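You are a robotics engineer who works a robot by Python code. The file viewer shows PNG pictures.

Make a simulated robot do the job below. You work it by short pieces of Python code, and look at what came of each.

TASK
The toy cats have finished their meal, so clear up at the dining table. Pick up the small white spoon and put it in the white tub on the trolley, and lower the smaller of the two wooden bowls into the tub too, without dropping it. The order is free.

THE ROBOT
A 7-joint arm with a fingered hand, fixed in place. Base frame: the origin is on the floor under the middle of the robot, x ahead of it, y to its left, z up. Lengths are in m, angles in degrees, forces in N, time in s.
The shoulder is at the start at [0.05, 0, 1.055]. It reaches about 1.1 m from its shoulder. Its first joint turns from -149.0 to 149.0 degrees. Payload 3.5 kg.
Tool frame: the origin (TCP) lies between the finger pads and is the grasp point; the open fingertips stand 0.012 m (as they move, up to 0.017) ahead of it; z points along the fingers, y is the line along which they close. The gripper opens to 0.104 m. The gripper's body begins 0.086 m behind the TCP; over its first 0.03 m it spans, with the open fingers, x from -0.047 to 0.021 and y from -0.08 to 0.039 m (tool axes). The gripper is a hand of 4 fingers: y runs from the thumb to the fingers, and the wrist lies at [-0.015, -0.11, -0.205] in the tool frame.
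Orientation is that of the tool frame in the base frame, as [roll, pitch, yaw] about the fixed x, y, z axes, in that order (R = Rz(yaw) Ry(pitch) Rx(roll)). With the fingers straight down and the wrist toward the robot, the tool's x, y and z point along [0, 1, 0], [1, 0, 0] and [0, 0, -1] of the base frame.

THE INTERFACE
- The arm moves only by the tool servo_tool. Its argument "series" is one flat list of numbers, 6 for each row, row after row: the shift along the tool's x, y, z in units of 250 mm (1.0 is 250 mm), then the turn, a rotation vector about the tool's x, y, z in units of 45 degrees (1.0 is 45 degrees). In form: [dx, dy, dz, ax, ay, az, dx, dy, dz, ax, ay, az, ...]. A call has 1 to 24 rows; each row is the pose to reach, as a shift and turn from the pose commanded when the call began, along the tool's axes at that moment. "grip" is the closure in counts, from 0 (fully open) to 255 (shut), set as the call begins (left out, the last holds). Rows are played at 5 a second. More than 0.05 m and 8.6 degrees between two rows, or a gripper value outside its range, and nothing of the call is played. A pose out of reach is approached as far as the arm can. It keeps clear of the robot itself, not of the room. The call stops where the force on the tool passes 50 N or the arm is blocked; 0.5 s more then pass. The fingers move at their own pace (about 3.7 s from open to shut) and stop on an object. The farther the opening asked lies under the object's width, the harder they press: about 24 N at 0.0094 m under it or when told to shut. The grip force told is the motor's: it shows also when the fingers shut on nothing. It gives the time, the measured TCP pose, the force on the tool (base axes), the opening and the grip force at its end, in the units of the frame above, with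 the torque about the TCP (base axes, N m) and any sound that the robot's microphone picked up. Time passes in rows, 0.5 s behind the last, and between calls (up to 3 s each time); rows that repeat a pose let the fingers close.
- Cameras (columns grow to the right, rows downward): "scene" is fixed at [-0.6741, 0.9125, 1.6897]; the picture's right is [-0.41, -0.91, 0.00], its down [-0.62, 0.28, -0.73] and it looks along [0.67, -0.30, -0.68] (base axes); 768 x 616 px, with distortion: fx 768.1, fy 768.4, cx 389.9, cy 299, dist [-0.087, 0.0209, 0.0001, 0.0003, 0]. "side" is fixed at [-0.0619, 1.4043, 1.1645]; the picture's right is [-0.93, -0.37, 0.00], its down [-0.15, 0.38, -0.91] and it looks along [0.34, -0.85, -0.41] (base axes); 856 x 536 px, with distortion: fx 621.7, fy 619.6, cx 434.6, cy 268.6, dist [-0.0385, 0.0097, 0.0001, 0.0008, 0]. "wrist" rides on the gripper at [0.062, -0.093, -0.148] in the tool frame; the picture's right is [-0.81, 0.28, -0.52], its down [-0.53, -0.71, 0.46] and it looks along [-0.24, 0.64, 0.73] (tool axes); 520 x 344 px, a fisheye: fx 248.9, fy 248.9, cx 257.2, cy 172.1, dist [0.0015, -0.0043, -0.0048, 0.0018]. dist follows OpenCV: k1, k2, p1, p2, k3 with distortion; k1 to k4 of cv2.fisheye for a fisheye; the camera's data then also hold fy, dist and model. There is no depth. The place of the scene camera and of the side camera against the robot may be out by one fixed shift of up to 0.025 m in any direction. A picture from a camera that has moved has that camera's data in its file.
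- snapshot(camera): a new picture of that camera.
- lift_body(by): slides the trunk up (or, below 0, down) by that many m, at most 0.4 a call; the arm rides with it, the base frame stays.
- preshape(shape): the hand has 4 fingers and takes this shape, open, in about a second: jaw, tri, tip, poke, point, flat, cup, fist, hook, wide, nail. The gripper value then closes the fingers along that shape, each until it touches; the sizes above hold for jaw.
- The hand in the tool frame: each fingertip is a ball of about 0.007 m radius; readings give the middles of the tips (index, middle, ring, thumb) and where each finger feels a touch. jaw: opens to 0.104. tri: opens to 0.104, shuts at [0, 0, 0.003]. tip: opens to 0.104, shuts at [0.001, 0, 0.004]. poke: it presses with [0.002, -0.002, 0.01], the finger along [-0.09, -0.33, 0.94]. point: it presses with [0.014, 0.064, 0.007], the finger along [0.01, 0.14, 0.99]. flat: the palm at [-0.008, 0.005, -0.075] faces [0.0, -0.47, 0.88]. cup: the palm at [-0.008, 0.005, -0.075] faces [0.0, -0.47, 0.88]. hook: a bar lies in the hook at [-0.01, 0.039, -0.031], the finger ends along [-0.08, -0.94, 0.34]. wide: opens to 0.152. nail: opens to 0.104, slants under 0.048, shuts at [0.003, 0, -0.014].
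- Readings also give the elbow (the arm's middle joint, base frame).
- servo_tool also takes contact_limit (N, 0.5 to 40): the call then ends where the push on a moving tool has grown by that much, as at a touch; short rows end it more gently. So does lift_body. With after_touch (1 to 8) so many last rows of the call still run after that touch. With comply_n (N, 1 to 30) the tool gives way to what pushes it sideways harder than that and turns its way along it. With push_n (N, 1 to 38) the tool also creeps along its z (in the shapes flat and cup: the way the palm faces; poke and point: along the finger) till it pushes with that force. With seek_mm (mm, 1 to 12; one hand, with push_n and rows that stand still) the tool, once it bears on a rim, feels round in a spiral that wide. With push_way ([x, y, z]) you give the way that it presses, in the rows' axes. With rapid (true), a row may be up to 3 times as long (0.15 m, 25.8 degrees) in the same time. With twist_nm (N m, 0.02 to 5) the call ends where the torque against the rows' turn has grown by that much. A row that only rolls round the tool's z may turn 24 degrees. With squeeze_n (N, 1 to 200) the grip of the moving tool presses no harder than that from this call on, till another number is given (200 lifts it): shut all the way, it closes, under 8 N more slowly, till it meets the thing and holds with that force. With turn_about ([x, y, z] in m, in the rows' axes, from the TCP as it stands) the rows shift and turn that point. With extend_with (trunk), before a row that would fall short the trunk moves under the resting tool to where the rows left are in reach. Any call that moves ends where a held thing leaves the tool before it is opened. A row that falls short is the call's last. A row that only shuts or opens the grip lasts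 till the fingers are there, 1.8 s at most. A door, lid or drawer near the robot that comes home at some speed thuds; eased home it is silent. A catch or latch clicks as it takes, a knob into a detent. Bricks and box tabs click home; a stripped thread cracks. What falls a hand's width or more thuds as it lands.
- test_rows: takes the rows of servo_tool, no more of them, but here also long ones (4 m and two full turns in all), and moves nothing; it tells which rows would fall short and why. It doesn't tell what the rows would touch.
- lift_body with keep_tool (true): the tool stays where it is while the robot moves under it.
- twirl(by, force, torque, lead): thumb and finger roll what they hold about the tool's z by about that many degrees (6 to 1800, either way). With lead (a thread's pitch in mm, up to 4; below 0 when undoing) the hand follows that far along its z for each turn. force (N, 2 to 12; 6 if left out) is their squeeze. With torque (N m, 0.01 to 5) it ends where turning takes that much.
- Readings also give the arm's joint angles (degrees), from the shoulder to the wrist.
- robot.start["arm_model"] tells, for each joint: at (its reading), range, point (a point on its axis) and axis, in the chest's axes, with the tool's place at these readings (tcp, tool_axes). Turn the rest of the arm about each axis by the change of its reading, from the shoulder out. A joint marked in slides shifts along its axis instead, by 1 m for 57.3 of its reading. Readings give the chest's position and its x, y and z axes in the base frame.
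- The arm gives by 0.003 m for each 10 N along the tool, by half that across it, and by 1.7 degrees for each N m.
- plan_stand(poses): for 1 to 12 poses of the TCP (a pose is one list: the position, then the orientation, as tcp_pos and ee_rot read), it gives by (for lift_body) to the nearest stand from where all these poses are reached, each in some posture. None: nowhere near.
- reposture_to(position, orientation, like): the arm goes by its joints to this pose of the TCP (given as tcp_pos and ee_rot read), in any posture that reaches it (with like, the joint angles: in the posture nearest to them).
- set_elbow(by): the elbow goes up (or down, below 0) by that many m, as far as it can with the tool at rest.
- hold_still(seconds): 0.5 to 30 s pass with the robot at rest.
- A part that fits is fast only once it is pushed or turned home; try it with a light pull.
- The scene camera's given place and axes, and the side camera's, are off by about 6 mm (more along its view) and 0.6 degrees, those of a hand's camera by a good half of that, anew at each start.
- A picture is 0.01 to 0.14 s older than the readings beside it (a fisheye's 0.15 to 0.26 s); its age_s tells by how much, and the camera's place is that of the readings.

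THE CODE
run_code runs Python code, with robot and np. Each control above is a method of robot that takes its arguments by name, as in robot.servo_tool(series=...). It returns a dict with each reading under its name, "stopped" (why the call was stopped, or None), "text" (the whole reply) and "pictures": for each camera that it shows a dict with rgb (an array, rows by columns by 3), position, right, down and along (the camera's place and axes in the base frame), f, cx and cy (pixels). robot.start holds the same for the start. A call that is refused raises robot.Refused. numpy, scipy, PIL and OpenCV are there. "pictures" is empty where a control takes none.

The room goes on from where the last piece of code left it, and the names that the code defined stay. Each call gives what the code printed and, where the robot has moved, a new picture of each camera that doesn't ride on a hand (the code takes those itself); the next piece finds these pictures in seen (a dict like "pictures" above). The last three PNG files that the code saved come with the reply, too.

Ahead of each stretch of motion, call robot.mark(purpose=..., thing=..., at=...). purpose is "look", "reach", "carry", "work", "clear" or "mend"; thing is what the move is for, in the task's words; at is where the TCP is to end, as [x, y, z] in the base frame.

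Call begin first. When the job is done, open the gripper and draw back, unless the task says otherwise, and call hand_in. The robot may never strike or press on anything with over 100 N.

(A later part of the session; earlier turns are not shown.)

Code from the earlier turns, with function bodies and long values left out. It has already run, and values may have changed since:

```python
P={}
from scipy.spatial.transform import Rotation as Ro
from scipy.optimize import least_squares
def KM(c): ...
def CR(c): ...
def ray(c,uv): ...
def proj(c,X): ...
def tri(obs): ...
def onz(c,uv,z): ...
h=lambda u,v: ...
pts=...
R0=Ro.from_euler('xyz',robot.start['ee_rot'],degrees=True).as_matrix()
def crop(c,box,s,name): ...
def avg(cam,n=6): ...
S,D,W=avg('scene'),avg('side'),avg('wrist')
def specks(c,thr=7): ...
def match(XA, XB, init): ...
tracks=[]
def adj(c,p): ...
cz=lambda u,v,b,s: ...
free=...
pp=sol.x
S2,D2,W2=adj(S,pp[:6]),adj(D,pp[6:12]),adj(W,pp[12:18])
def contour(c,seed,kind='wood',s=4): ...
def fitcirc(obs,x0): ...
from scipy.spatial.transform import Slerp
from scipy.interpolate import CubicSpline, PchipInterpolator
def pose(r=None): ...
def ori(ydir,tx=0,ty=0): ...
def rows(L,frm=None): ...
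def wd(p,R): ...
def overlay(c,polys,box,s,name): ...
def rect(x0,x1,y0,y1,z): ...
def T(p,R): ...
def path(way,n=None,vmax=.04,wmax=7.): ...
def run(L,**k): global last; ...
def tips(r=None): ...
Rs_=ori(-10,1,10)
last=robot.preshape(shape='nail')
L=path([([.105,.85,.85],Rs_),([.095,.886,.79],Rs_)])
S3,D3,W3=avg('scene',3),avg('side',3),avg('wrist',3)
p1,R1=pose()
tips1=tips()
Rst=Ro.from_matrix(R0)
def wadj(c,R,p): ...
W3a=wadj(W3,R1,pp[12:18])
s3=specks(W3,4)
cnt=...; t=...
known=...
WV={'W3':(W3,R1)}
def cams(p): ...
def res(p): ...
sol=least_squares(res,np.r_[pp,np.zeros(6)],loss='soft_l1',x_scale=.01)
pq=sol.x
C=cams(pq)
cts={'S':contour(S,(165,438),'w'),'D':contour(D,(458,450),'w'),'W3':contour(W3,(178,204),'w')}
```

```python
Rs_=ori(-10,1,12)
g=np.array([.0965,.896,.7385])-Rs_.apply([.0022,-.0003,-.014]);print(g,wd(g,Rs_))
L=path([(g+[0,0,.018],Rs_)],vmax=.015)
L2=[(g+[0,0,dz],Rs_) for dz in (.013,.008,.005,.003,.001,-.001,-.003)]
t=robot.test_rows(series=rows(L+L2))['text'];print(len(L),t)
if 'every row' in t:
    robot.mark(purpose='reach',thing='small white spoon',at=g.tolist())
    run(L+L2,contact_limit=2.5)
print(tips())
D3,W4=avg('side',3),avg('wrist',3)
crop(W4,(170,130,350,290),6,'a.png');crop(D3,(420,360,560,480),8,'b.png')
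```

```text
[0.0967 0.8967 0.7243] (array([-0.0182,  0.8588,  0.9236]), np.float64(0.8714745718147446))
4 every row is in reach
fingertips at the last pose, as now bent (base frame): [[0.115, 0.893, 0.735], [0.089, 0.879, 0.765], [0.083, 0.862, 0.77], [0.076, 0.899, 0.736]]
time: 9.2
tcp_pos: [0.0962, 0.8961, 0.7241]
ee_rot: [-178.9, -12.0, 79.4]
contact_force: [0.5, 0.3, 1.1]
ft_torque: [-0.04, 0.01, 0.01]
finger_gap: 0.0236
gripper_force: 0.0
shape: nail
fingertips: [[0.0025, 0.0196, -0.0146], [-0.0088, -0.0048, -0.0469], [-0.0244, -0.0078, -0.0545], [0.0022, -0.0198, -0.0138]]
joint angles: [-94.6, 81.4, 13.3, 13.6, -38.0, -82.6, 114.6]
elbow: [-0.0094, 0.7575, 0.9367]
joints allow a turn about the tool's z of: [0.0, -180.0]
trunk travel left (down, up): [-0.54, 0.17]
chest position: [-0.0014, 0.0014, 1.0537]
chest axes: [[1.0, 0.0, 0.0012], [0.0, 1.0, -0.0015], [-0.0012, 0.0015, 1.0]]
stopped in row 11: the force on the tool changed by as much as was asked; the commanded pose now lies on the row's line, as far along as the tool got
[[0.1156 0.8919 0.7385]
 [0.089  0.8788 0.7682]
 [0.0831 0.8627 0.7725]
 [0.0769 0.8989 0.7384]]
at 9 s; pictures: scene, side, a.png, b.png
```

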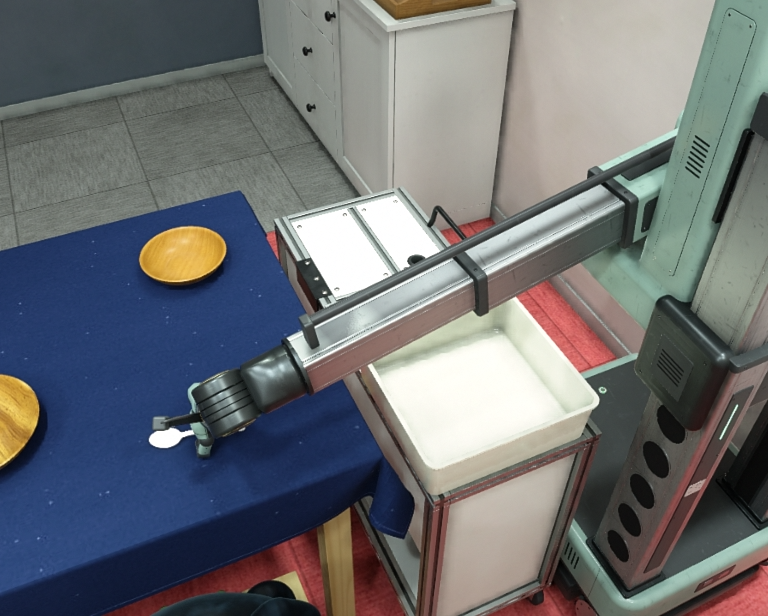

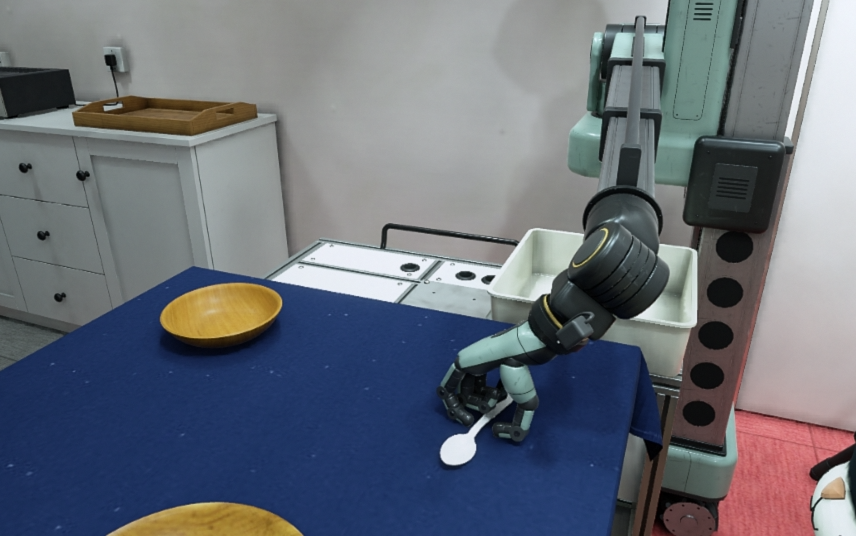

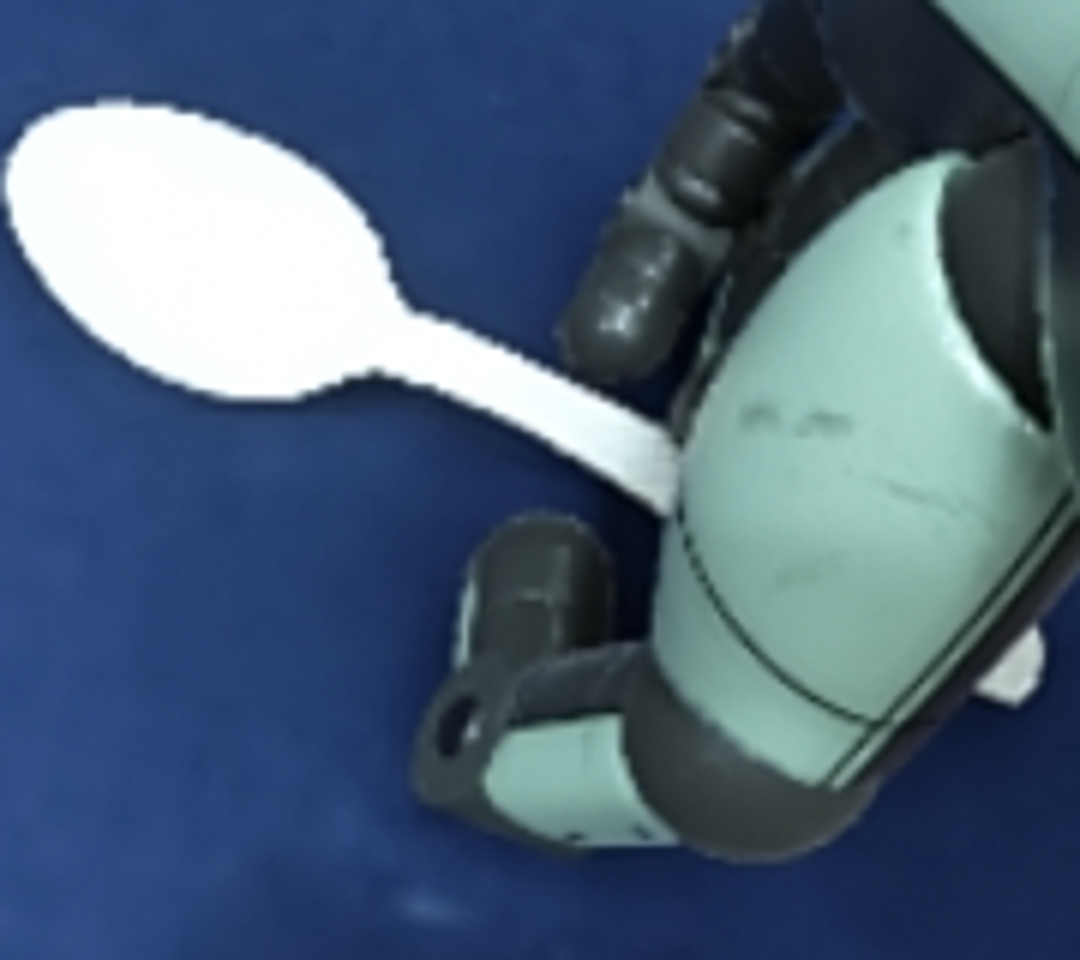

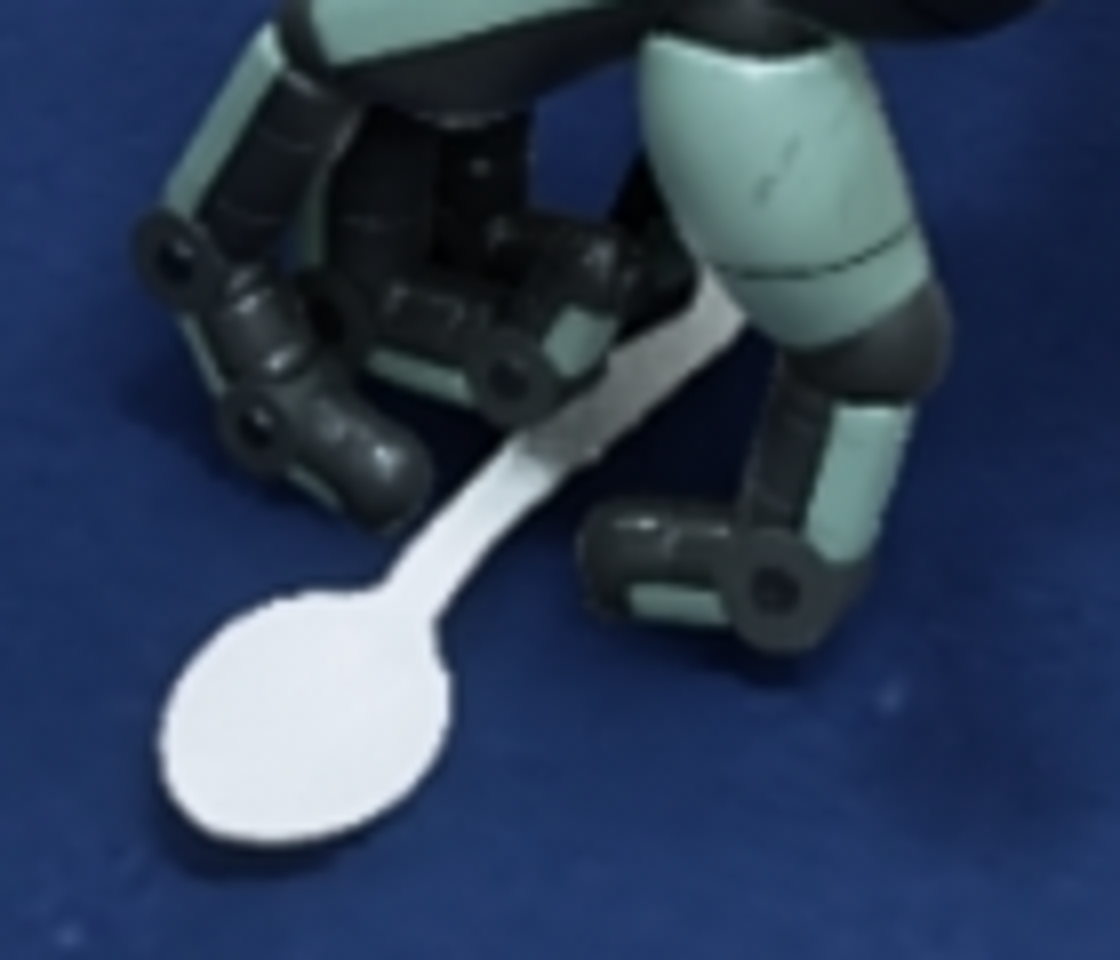

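```python
p,R=pose()
robot.mark(purpose='reach',thing='small white spoon',at=(p+[0,0,.003]).tolist())
run([(p+[0,0,.003],R)]*6,grip=255,squeeze_n=5)
print(tips())
D3,W4=avg('side',3),avg('wrist',3)
crop(W4,(170,130,350,290),6,'a.png');crop(D3,(420,360,560,480),8,'b.png')
```

```text
time: 11.0
tcp_pos: [0.0974, 0.8957, 0.7266]
ee_rot: [-178.9, -12.0, 79.4]
contact_force: [0.5, 0.6, 0.1]
mean force: [0.06, -0.32, 0.04]
ft_torque: [0.02, 0.01, 0.01]
finger_gap: 0.0001
gripper_force: 5.4
shape: nail
fingertips: [[0.0042, 0.0048, -0.015], [-0.0082, -0.0039, -0.0532], [-0.0251, -0.0066, -0.06], [0.0031, -0.0104, -0.0148]]
touch: [[0.0037, -0.001, -0.0161], -, -, [0.0036, -0.0042, -0.0157]]
joint angles: [-94.5, 81.6, 13.3, 13.6, -37.9, -82.7, 114.5]
elbow: [-0.0091, 0.7591, 0.9416]
joints allow a turn about the tool's z of: [0.0, -180.0]
trunk travel left (down, up): [-0.54, 0.17]
chest position: [-0.0014, 0.0016, 1.0538]
chest axes: [[1.0, 0.0, 0.0012], [0.0, 1.0, -0.0017], [-0.0012, 0.0017, 1.0]]
[[0.1026 0.8958 0.7421]
 [0.0911 0.8775 0.777 ]
 [0.0852 0.8603 0.7802]
 [0.0874 0.8975 0.7419]]
at 11 s; pictures: scene, side, a.png, b.png
```

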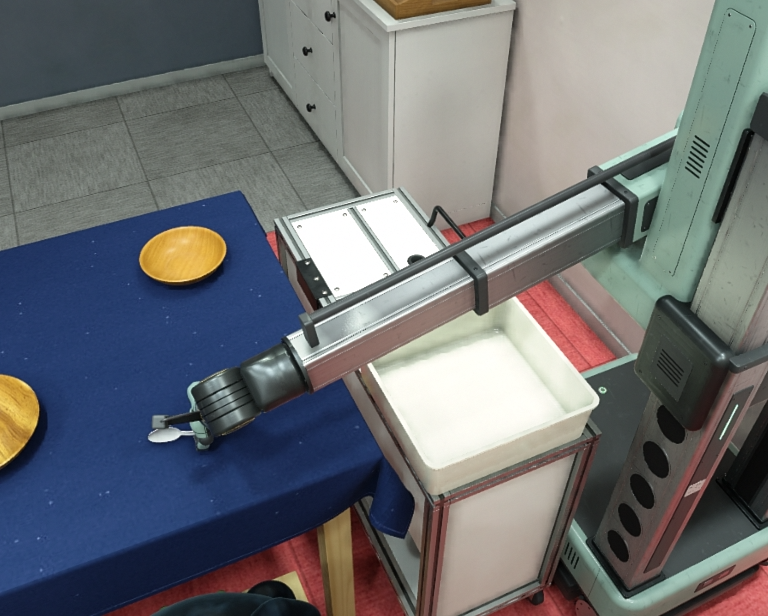

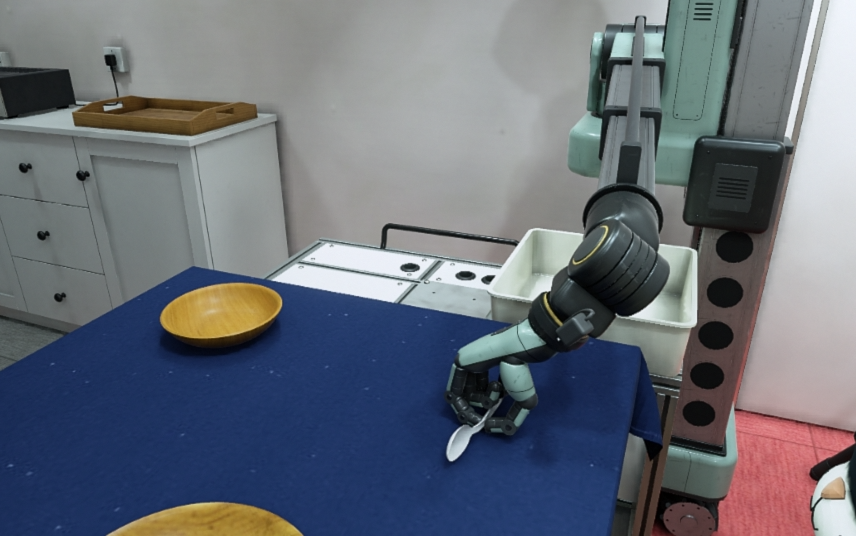

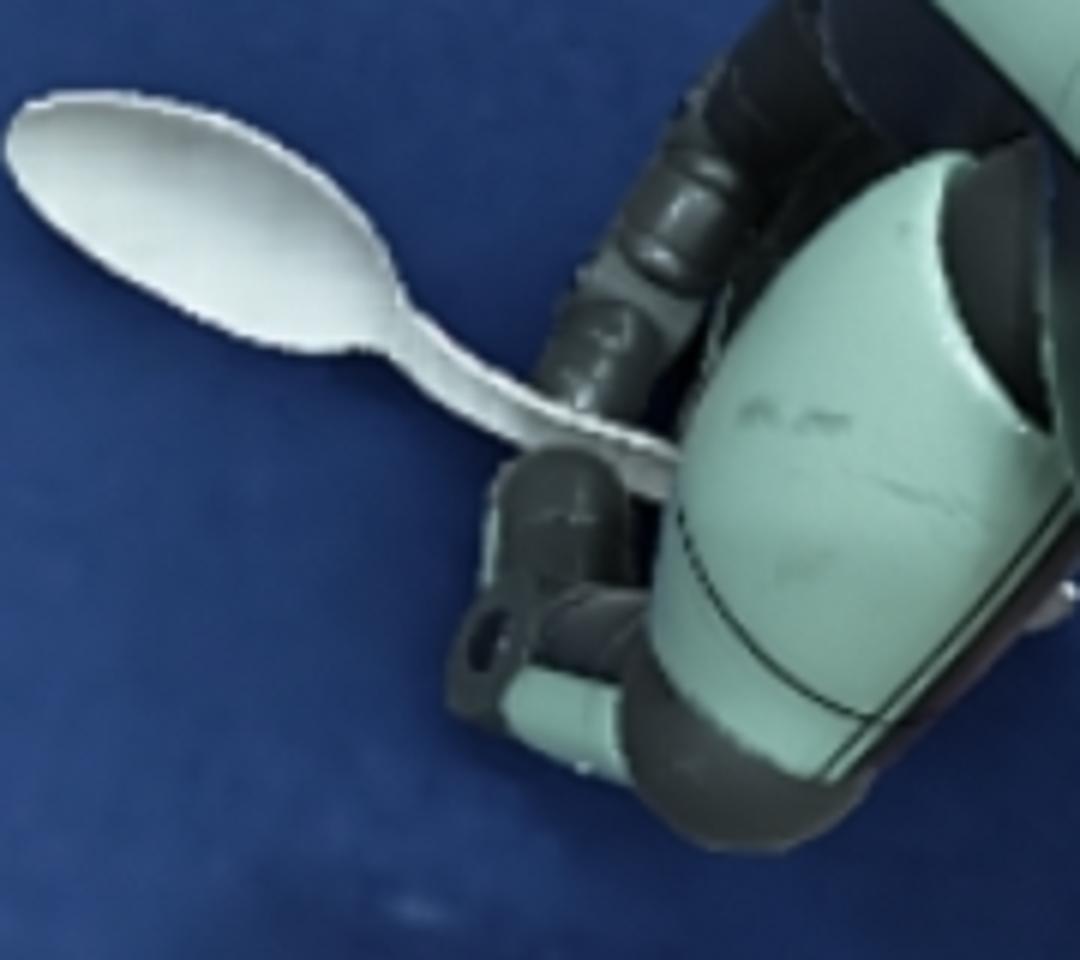

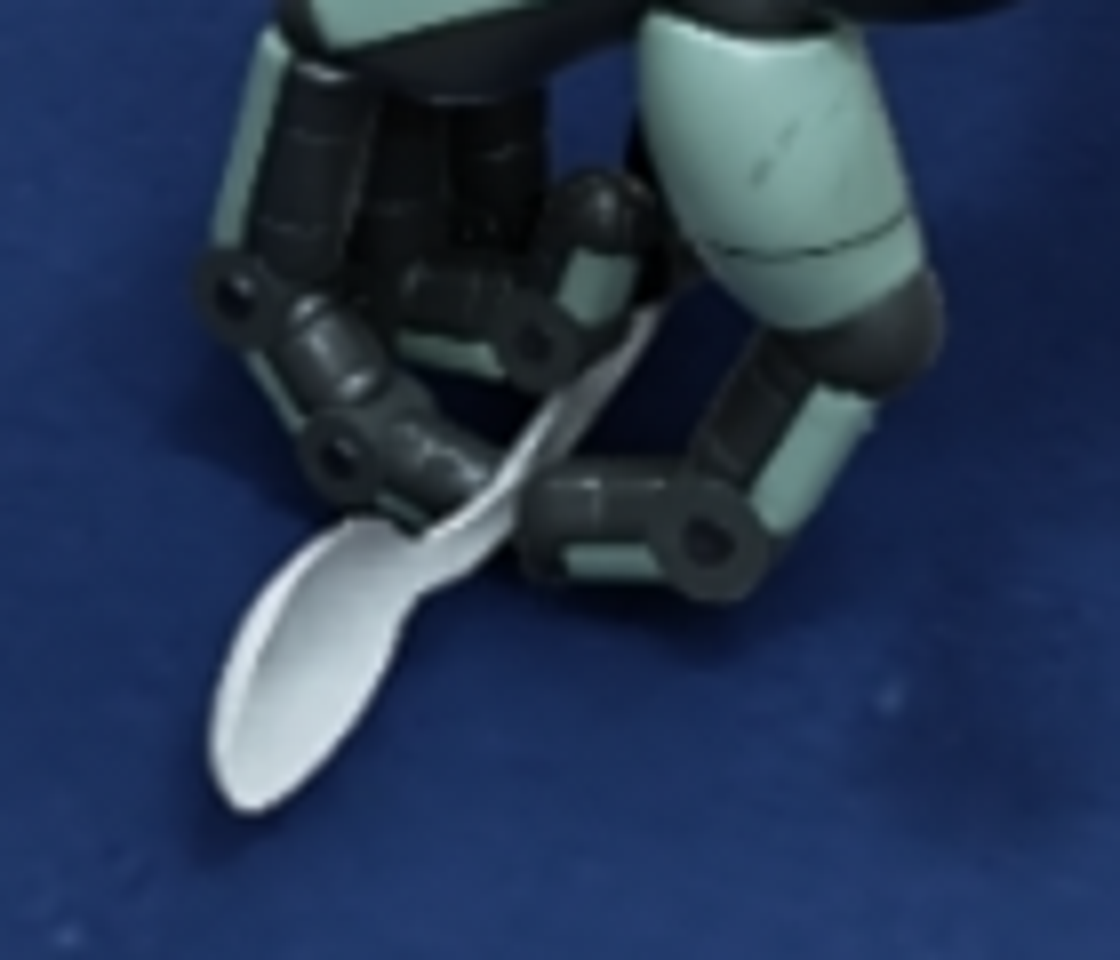

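```python
p,R=pose()
robot.mark(purpose='carry',thing='small white spoon',at=(p+[0.002,-.02,.065]).tolist())
run([(p+d,R) for d in ([0,0,.005],[0,0,.013],[0,0,.021],[0,0,.029],[0,-.002,.04],[0.001,-.008,.053],[0.002,-.02,.065])])
D3,W4=avg('side',3),avg('wrist',3)
crop(W4,(150,120,370,300),5,'a.png');crop(D3,(420,310,570,460),7,'b.png')
```

```text
time: 12.9
tcp_pos: [0.0974, 0.8782, 0.792]
ee_rot: [-178.9, -12.1, 79.5]
contact_force: [-0.7, -0.9, -0.4]
ft_torque: [0.0, -0.01, 0.01]
finger_gap: 0.0
gripper_force: 5.0
shape: nail
fingertips: [[0.0042, 0.0048, -0.015], [-0.0082, -0.0023, -0.0569], [-0.0256, -0.0048, -0.064], [0.0027, -0.0106, -0.0156]]
touch: [[0.0041, -0.0011, -0.0163], -, -, [0.0027, -0.004, -0.0151]]
joint angles: [-94.6, 85.8, 12.5, 12.8, -37.7, -86.0, 112.0]
elbow: [-0.0095, 0.7387, 1.0021]
joints allow a turn about the tool's z of: [10.0, -190.0]
trunk travel left (down, up): [-0.54, 0.17]
chest position: [-0.0014, 0.0016, 1.0537]
chest axes: [[1.0, 0.0, 0.0012], [0.0, 1.0, -0.0017], [-0.0012, 0.0017, 1.0]]
at 13 s; pictures: scene, side, a.png, b.png
```

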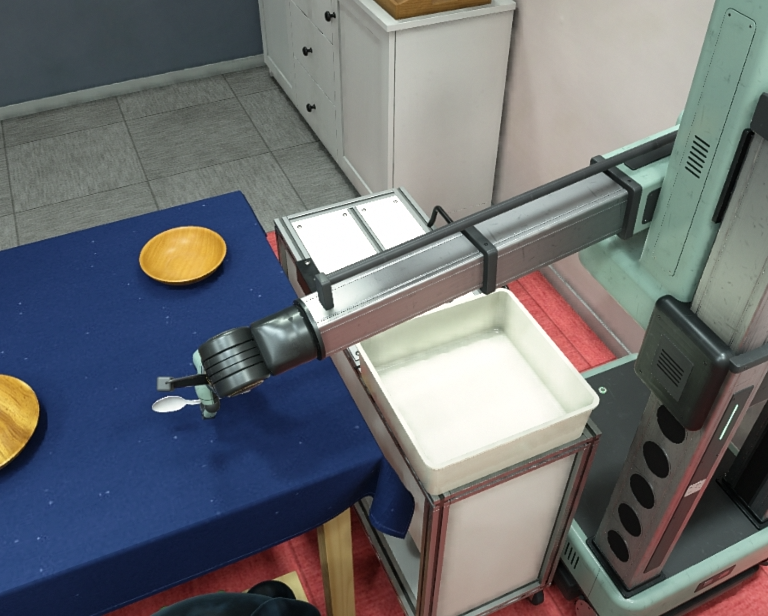

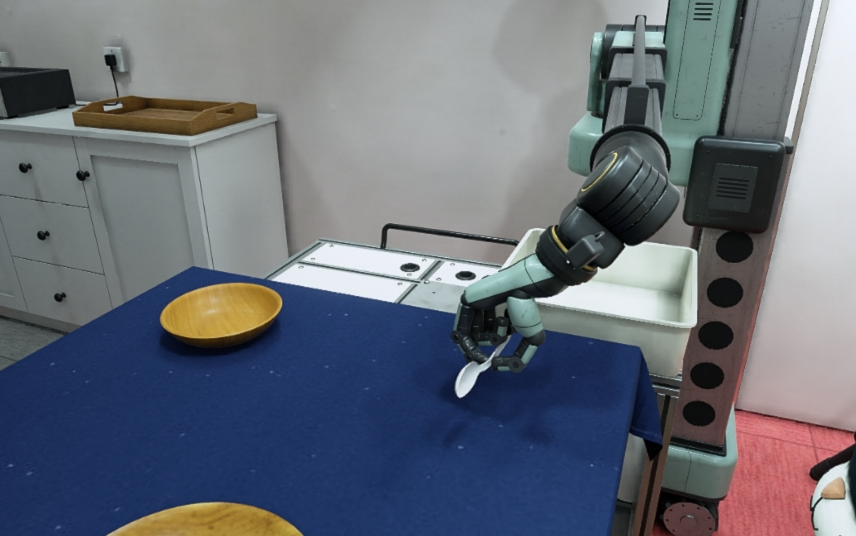

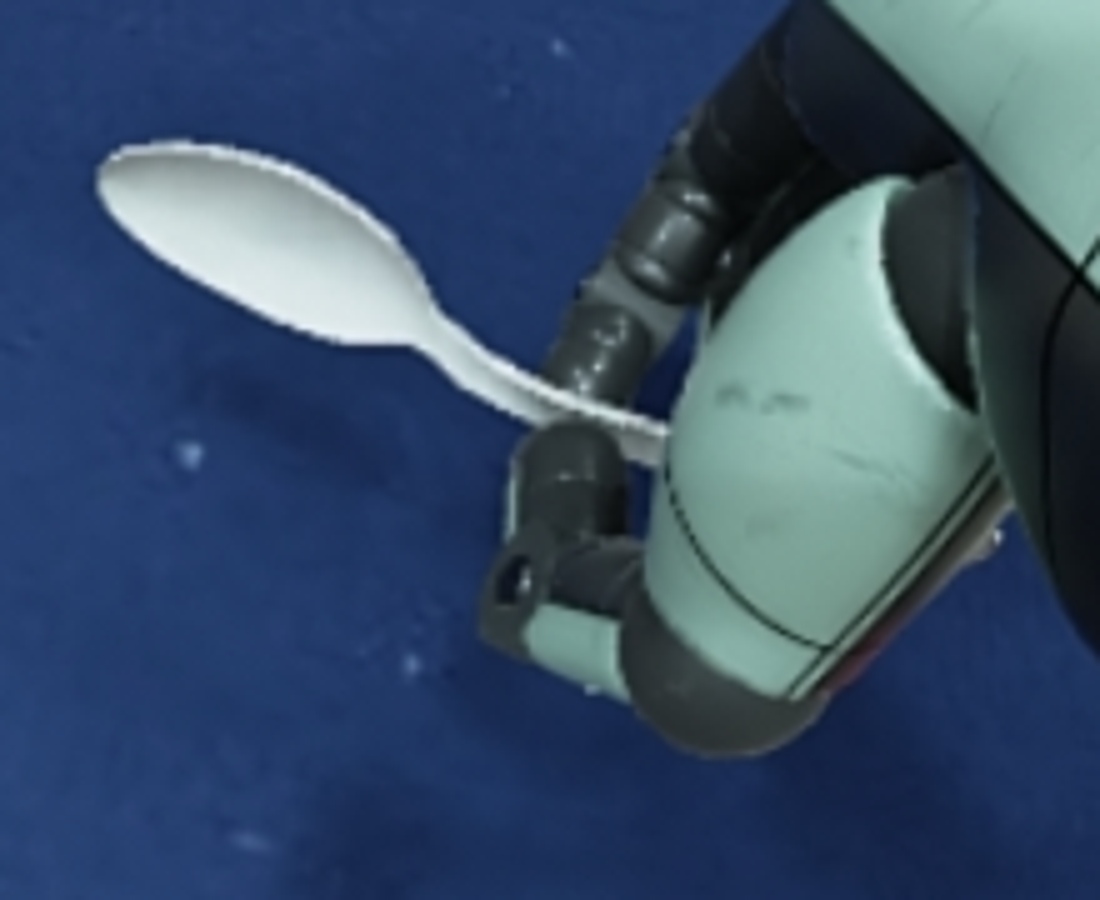

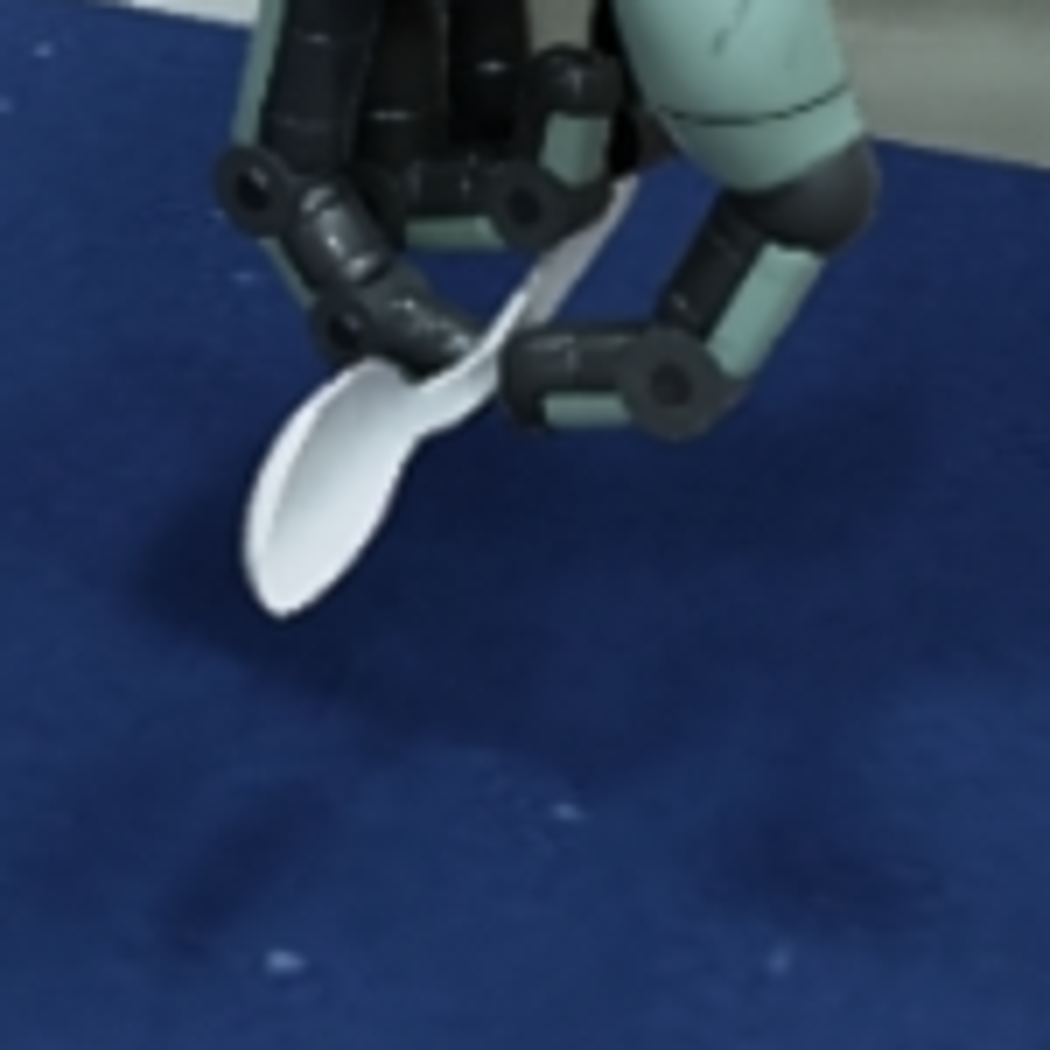

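```python
mp={id(P['scene']):C['S'],id(P['side']):C['D'],id(P['wrist']):C['W']}
for k,o in pts.items():
    if 'tub' in k or k=='screw': print(k,*tri([(mp[id(c)],uv) for c,uv in o]))
for X in ([.167,.323,.665],[.167,.592,.665],[-.1,.323,.665],[-.1,.592,.665]): print(tri([(C['S'],proj(S2,X)[0]),(C['D'],proj(D2,X)[0])])[0])
bw=fitcirc([(C['S'],contour(S,(183,255))),(C['D'],contour(D,(221,310))),(C['W'],contour(W,(143,70))),(C['W3'],contour(W3,(305,50)))],[.493,.819,.767,.08]);print(bw)
Rp=ori(0,5,12)
L=path([([.103,.78,.80],ori(-8,2,12)),([.105,.56,.797],Rp),([.105,.49,.765],Rp),([.105,.487,.68],Rp)],vmax=.032)
print(len(L),robot.test_rows(series=rows(L))['text']);print(np.array([l[0] for l in L]))
T([.105,.487,.655],Rp)
```

```text
tub +x+y [0.1771 0.6036 0.7509] [0.0014 0.0014 0.0017]
tub +x-y [0.1817 0.3065 0.7463] [0.0024 0.0015 0.0035]
tub -x-y [-0.1142  0.3116  0.7524] [0.0007 0.0007]
tub -x+y [-0.1132  0.6052  0.7487] [0.0008 0.0008]
tubfloor +x-y [0.1653 0.3195 0.6584] [0.0018 0.0033 0.0016]
screw [0.3499 0.4312 0.6609] [0.0002 0.0003 0.0001]
[0.1669 0.3215 0.6624]
[0.1675 0.5922 0.6624]
[-0.102   0.322   0.6625]
[-0.1014  0.5927  0.6625]
(array([0.495 , 0.8207, 0.7669, 0.0818]), np.float64(0.0006034543789751184))
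22 every row is in reach
fingertips at the last pose, as now bent (base frame): [[0.111, 0.486, 0.693], [0.108, 0.466, 0.732], [0.106, 0.448, 0.736], [0.098, 0.484, 0.695]]
[[0.0977 0.8744 0.7924]
 [0.0985 0.8634 0.7937]
 [0.0997 0.8461 0.7956]
 [0.1012 0.8237 0.7979]
 [0.1025 0.7983 0.7996]
 [0.1031 0.7717 0.8   ]
 [0.1036 0.7448 0.7999]
 [0.1039 0.7177 0.7998]
 [0.1043 0.6906 0.7996]
 [0.1045 0.6635 0.7993]
 [0.1047 0.6366 0.7989]
 [0.1049 0.61   0.7984]
 [0.105  0.5839 0.7977]
 [0.105  0.5584 0.7969]
 [0.105  0.5283 0.7907]
 [0.105  0.5004 0.7777]
 [0.105  0.4897 0.7621]
 [0.105  0.4883 0.7421]
 [0.105  0.4874 0.7193]
 [0.105  0.4871 0.6989]
 [0.105  0.487  0.6849]
 [0.105  0.487  0.68  ]]
[0.105 0.487 0.655] 0.473 95.0 would fall short: row 1 (row 1: the arm would meet the robot's body; short by 0.034 m and 1.0 degree by: -0.1
at 13 s; pictures: scene, side
```

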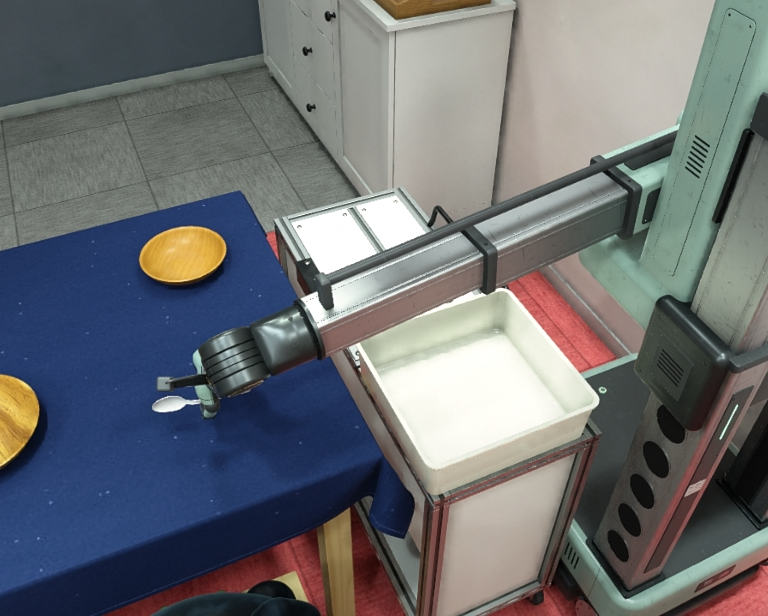

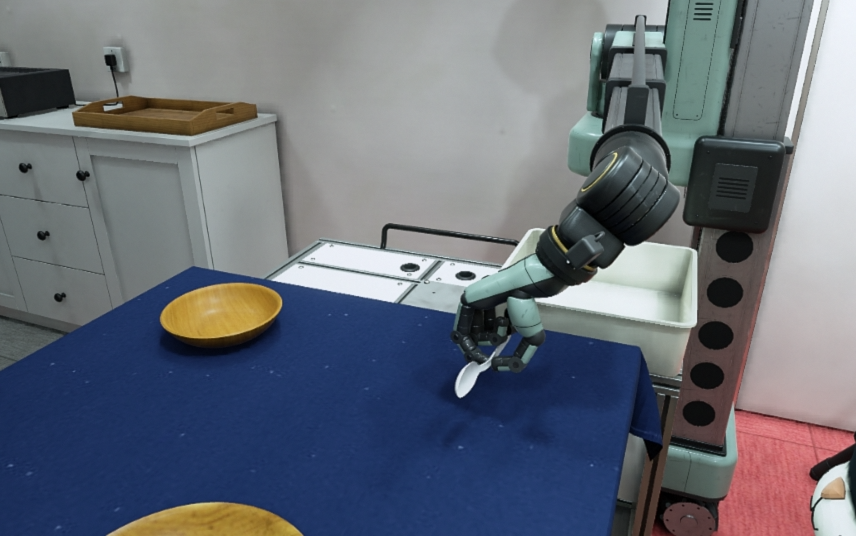

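```python
for yd,tx,ty,x in [(0,8,10,.105),(0,10,10,.105),(0,12,10,.102),(-15,8,10,.105),(-15,10,10,.105),(-15,12,10,.102),(-25,10,10,.102),(-15,10,5,.102),(-10,14,8,.1)]:
    print(yd,tx,ty,end=' ');T([x,.49,.652],ori(yd,tx,ty))
```

```text
0 8 10 [0.105 0.49  0.652] 0.48 93.4 would fall short: row 1 (row 1: the arm would meet the robot's body; short by 0.023 m and 1.0 degree by: -0.1
0 10 10 [0.105 0.49  0.652] 0.478 92.4 would fall short: row 1 (row 1: the arm would meet the robot's body; short by 0.018 m and 1.0 degree by: -0.1
0 12 10 [0.102 0.49  0.652] 0.477 91.8 would fall short: row 1 (row 1: the arm would meet the robot's body; short by 0.014 m and 1.0 degree by: -0.1
-15 8 10 [0.105 0.49  0.652] 0.501 94.5 would fall short: row 1 (row 1: the arm would meet the robot's body; short by 0.011 m and 0.0 degree by: -0.1
-15 10 10 [0.105 0.49  0.652] 0.498 93.6 would fall short: row 1 (row 1: the arm would meet the robot's body; short by 0.007 m and 0.0 degree by: -0.1
-15 12 10 [0.102 0.49  0.652] 0.495 93.1 would fall short: row 1 (row 1: the arm would meet the robot's body; short by 0.004 m and 0.0 degree by: 0.0
-25 10 10 [0.102 0.49  0.652] 0.512 94.3 every row is in reach by: 0.0
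-15 10 5 [0.102 0.49  0.652] 0.512 93.2 every row is in reach by: 0.0
-10 14 8 [0.1   0.49  0.652] 0.492 91.9 every row is in reach by: 0.0
at 13 s; pictures: scene, side
```

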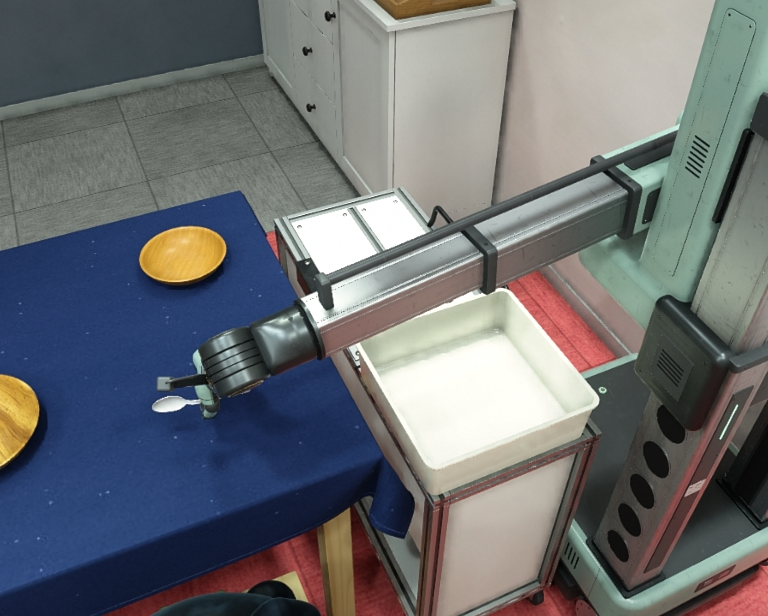

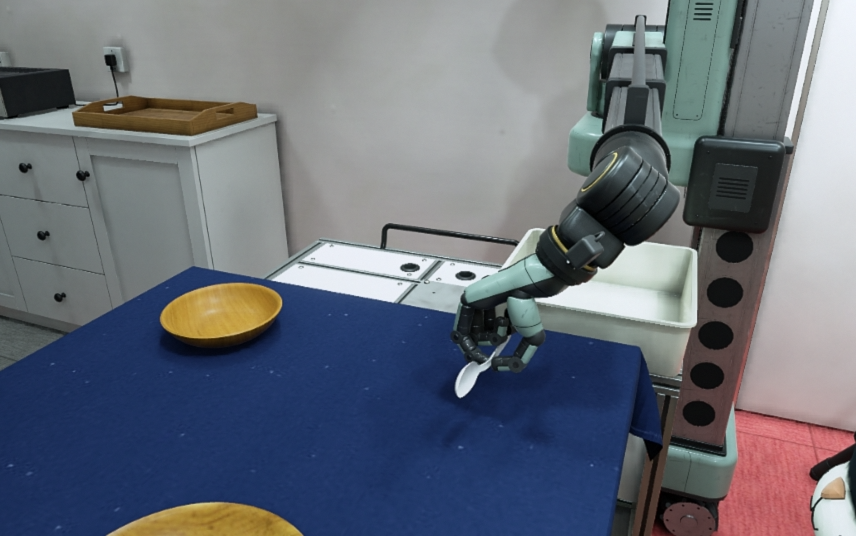

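```python
Rp=ori(-12,11,6)
L=path([([.10,.78,.803],ori(-10.5,4,10)),([.10,.56,.80],Rp),([.10,.492,.768],Rp),([.10,.488,.683],Rp)],vmax=.032)
L2=[([.10,.488,z],Rp) for z in (.678,.673,.669,.666,.663,.661,.659,.657,.655,.653)]
t=robot.test_rows(series=rows(L+L2[-1:]))['text'];print(len(L),t)
if 'every row' in t:
    robot.mark(purpose='carry',thing='small white spoon',at=[.10,.488,.658])
    r=run(L)
    if not r['stopped']: run(L2,contact_limit=2)
print(tips())
S4,W4=avg('scene',3),avg('wrist',3)
crop(W4,(0,0,520,344),2,'a.png');crop(S4,(330,240,620,520),3,'b.png')
```

```text
22 every row is in reach
fingertips at the last pose, as now bent (base frame): [[0.108, 0.488, 0.665], [0.106, 0.471, 0.707], [0.101, 0.454, 0.712], [0.095, 0.488, 0.669]]
time: 18.0
tcp_pos: [0.1023, 0.4859, 0.6812]
ee_rot: [-169.3, -6.0, 77.1]
contact_force: [0.1, -0.8, -0.2]
ft_torque: [0.02, 0.02, -0.02]
finger_gap: 0.0
gripper_force: 4.9
shape: nail
fingertips: [[0.0042, 0.0048, -0.015], [-0.0082, -0.0023, -0.0569], [-0.0256, -0.0048, -0.064], [0.0027, -0.0106, -0.0156]]
touch: [[0.0038, -0.0015, -0.0154], -, -, [0.003, -0.0043, -0.0155]]
joint angles: [-92.9, 71.8, 2.4, 2.7, -27.7, -75.4, 115.1]
elbow: [0.0316, 0.3722, 0.9328]
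joints allow a turn about the tool's z of: [80.0, -30.0]
trunk travel left (down, up): [-0.54, 0.17]
chest position: [-0.0014, 0.001, 1.0538]
chest axes: [[1.0, 0.0, 0.0011], [0.0, 1.0, -0.0011], [-0.0011, 0.0011, 1.0]]
time: 21.4
tcp_pos: [0.0982, 0.4894, 0.6537]
ee_rot: [-168.8, -6.0, 76.6]
contact_force: [-0.6, -0.5, 0.2]
ft_torque: [0.03, -0.01, -0.03]
finger_gap: 0.0
gripper_force: 5.1
shape: nail
fingertips: [[0.0045, 0.0026, -0.0152], [-0.0082, -0.0023, -0.0569], [-0.0256, -0.0048, -0.064], [0.0027, -0.0106, -0.0156]]
touch: [[0.0041, -0.0016, -0.0156], -, -, [0.0033, -0.0039, -0.0164]]
joint angles: [-93.2, 69.0, 2.8, 3.0, -27.6, -73.1, 117.1]
elbow: [0.0278, 0.3721, 0.9133]
joints allow a turn about the tool's z of: [80.0, 0.0]
trunk travel left (down, up): [-0.54, 0.17]
chest position: [-0.0014, 0.0009, 1.0537]
chest axes: [[1.0, 0.0, 0.0011], [0.0, 1.0, -0.0011], [-0.0011, 0.0011, 1.0]]
stopped in row 10: the force on the tool changed by as much as was asked; the commanded pose now lies on the row's line, as far along as the tool got
[[0.1042 0.491  0.6685]
 [0.1035 0.4737 0.7088]
 [0.0983 0.4564 0.7144]
 [0.0912 0.492  0.6712]]
at 21 s; pictures: scene, side, a.png, b.png
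```

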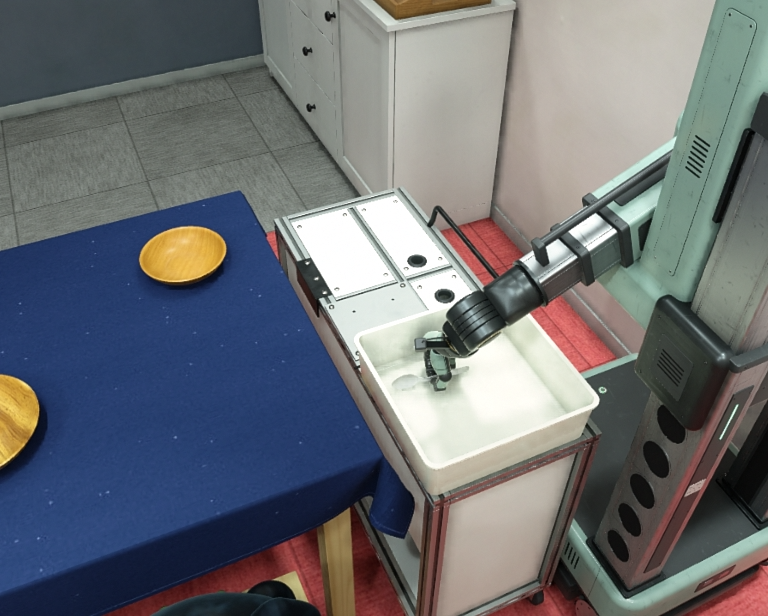

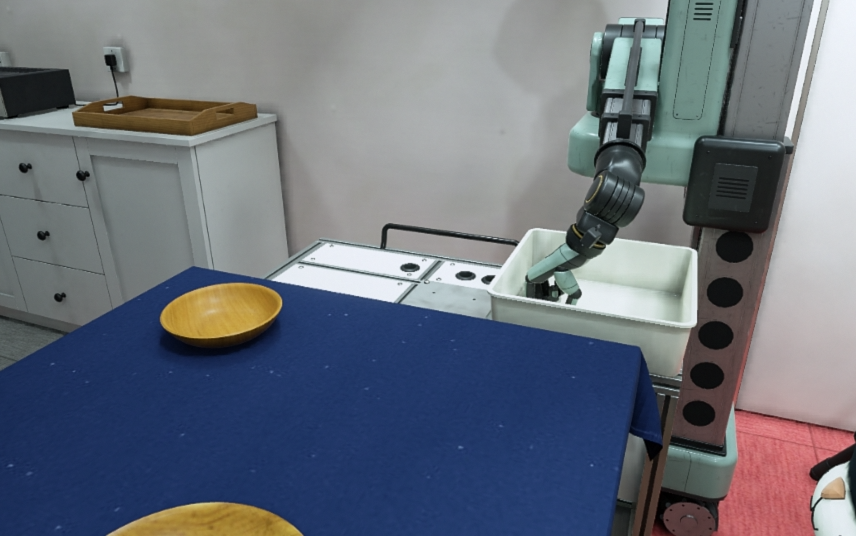

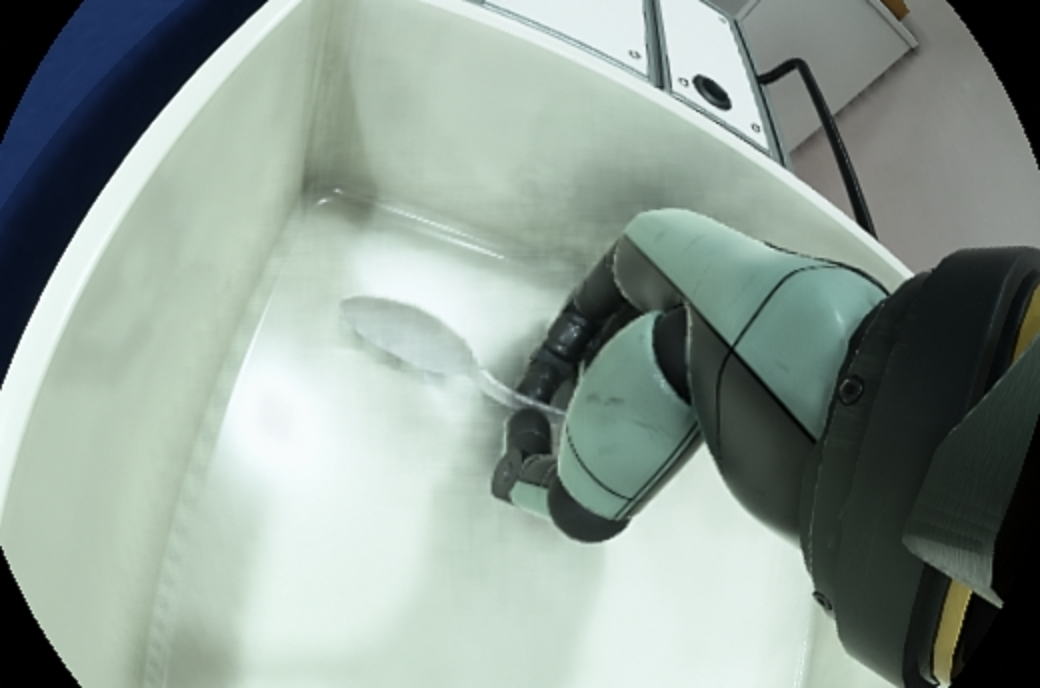

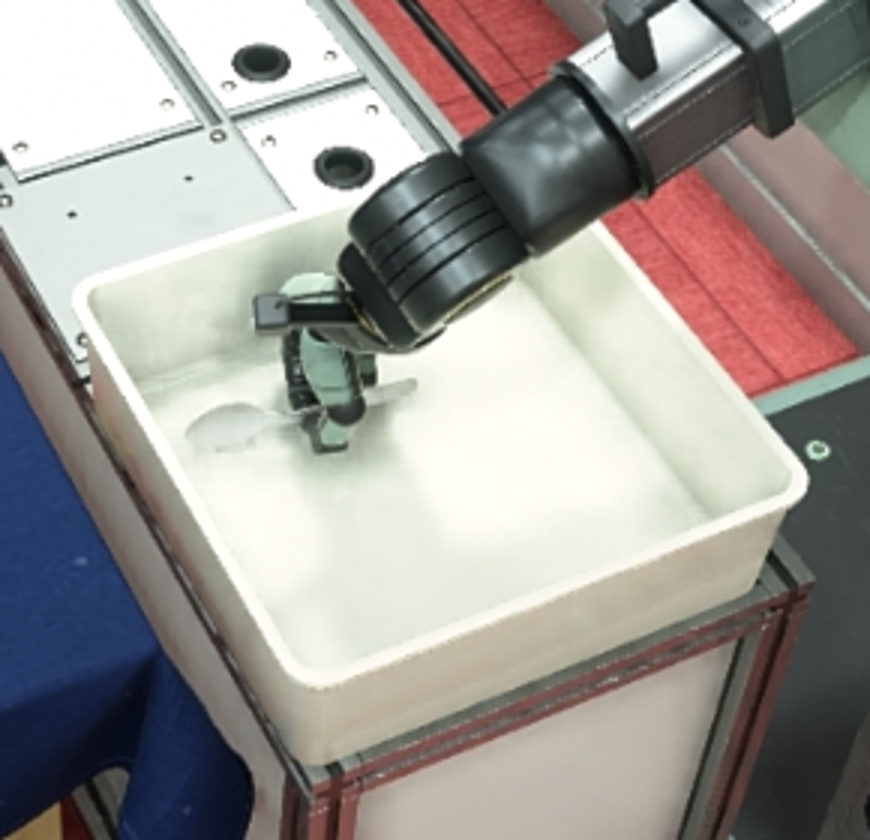

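```python
p,R=pose()
robot.mark(purpose='clear',thing='small white spoon',at=[.11,.495,.80])
L=[(p+[0,0,dz],R) for dz in (.002,.003,.004,.005,.006,.008,.014,.028,.05,.078)]+[(p+[.002,.001,.108],R),(p+[.007,.003,.133],R),(p+[.012,.006,.146],R)]
run(L,grip=200,squeeze_n=200)
S4,W4=avg('scene',3),avg('wrist',3)
crop(W4,(0,0,520,344),2,'a.png');crop(S4,(330,240,620,520),3,'b.png');crop(W3,(260,15,355,90),12,'c.png')
```

```text
time: 24.6
tcp_pos: [0.1119, 0.4946, 0.7993]
ee_rot: [-168.7, -6.0, 76.6]
contact_force: [0.1, 0.0, 0.6]
ft_torque: [0.01, 0.02, 0.0]
finger_gap: 0.0219
gripper_force: 0.0
shape: nail
fingertips: [[0.0027, 0.0182, -0.0136], [-0.0078, -0.0041, -0.0473], [-0.0252, -0.0067, -0.0565], [0.0022, -0.0194, -0.0142]]
joint angles: [-91.5, 86.0, 2.0, 2.2, -26.3, -87.5, 107.8]
elbow: [0.04, 0.3722, 1.0263]
joints allow a turn about the tool's z of: [70.0, -30.0]
trunk travel left (down, up): [-0.54, 0.17]
chest position: [-0.0013, 0.0009, 1.0538]
chest axes: [[1.0, 0.0, 0.0011], [0.0, 1.0, -0.0011], [-0.0011, 0.0011, 1.0]]
at 25 s; pictures: scene, side, a.png, b.png, c.png
```

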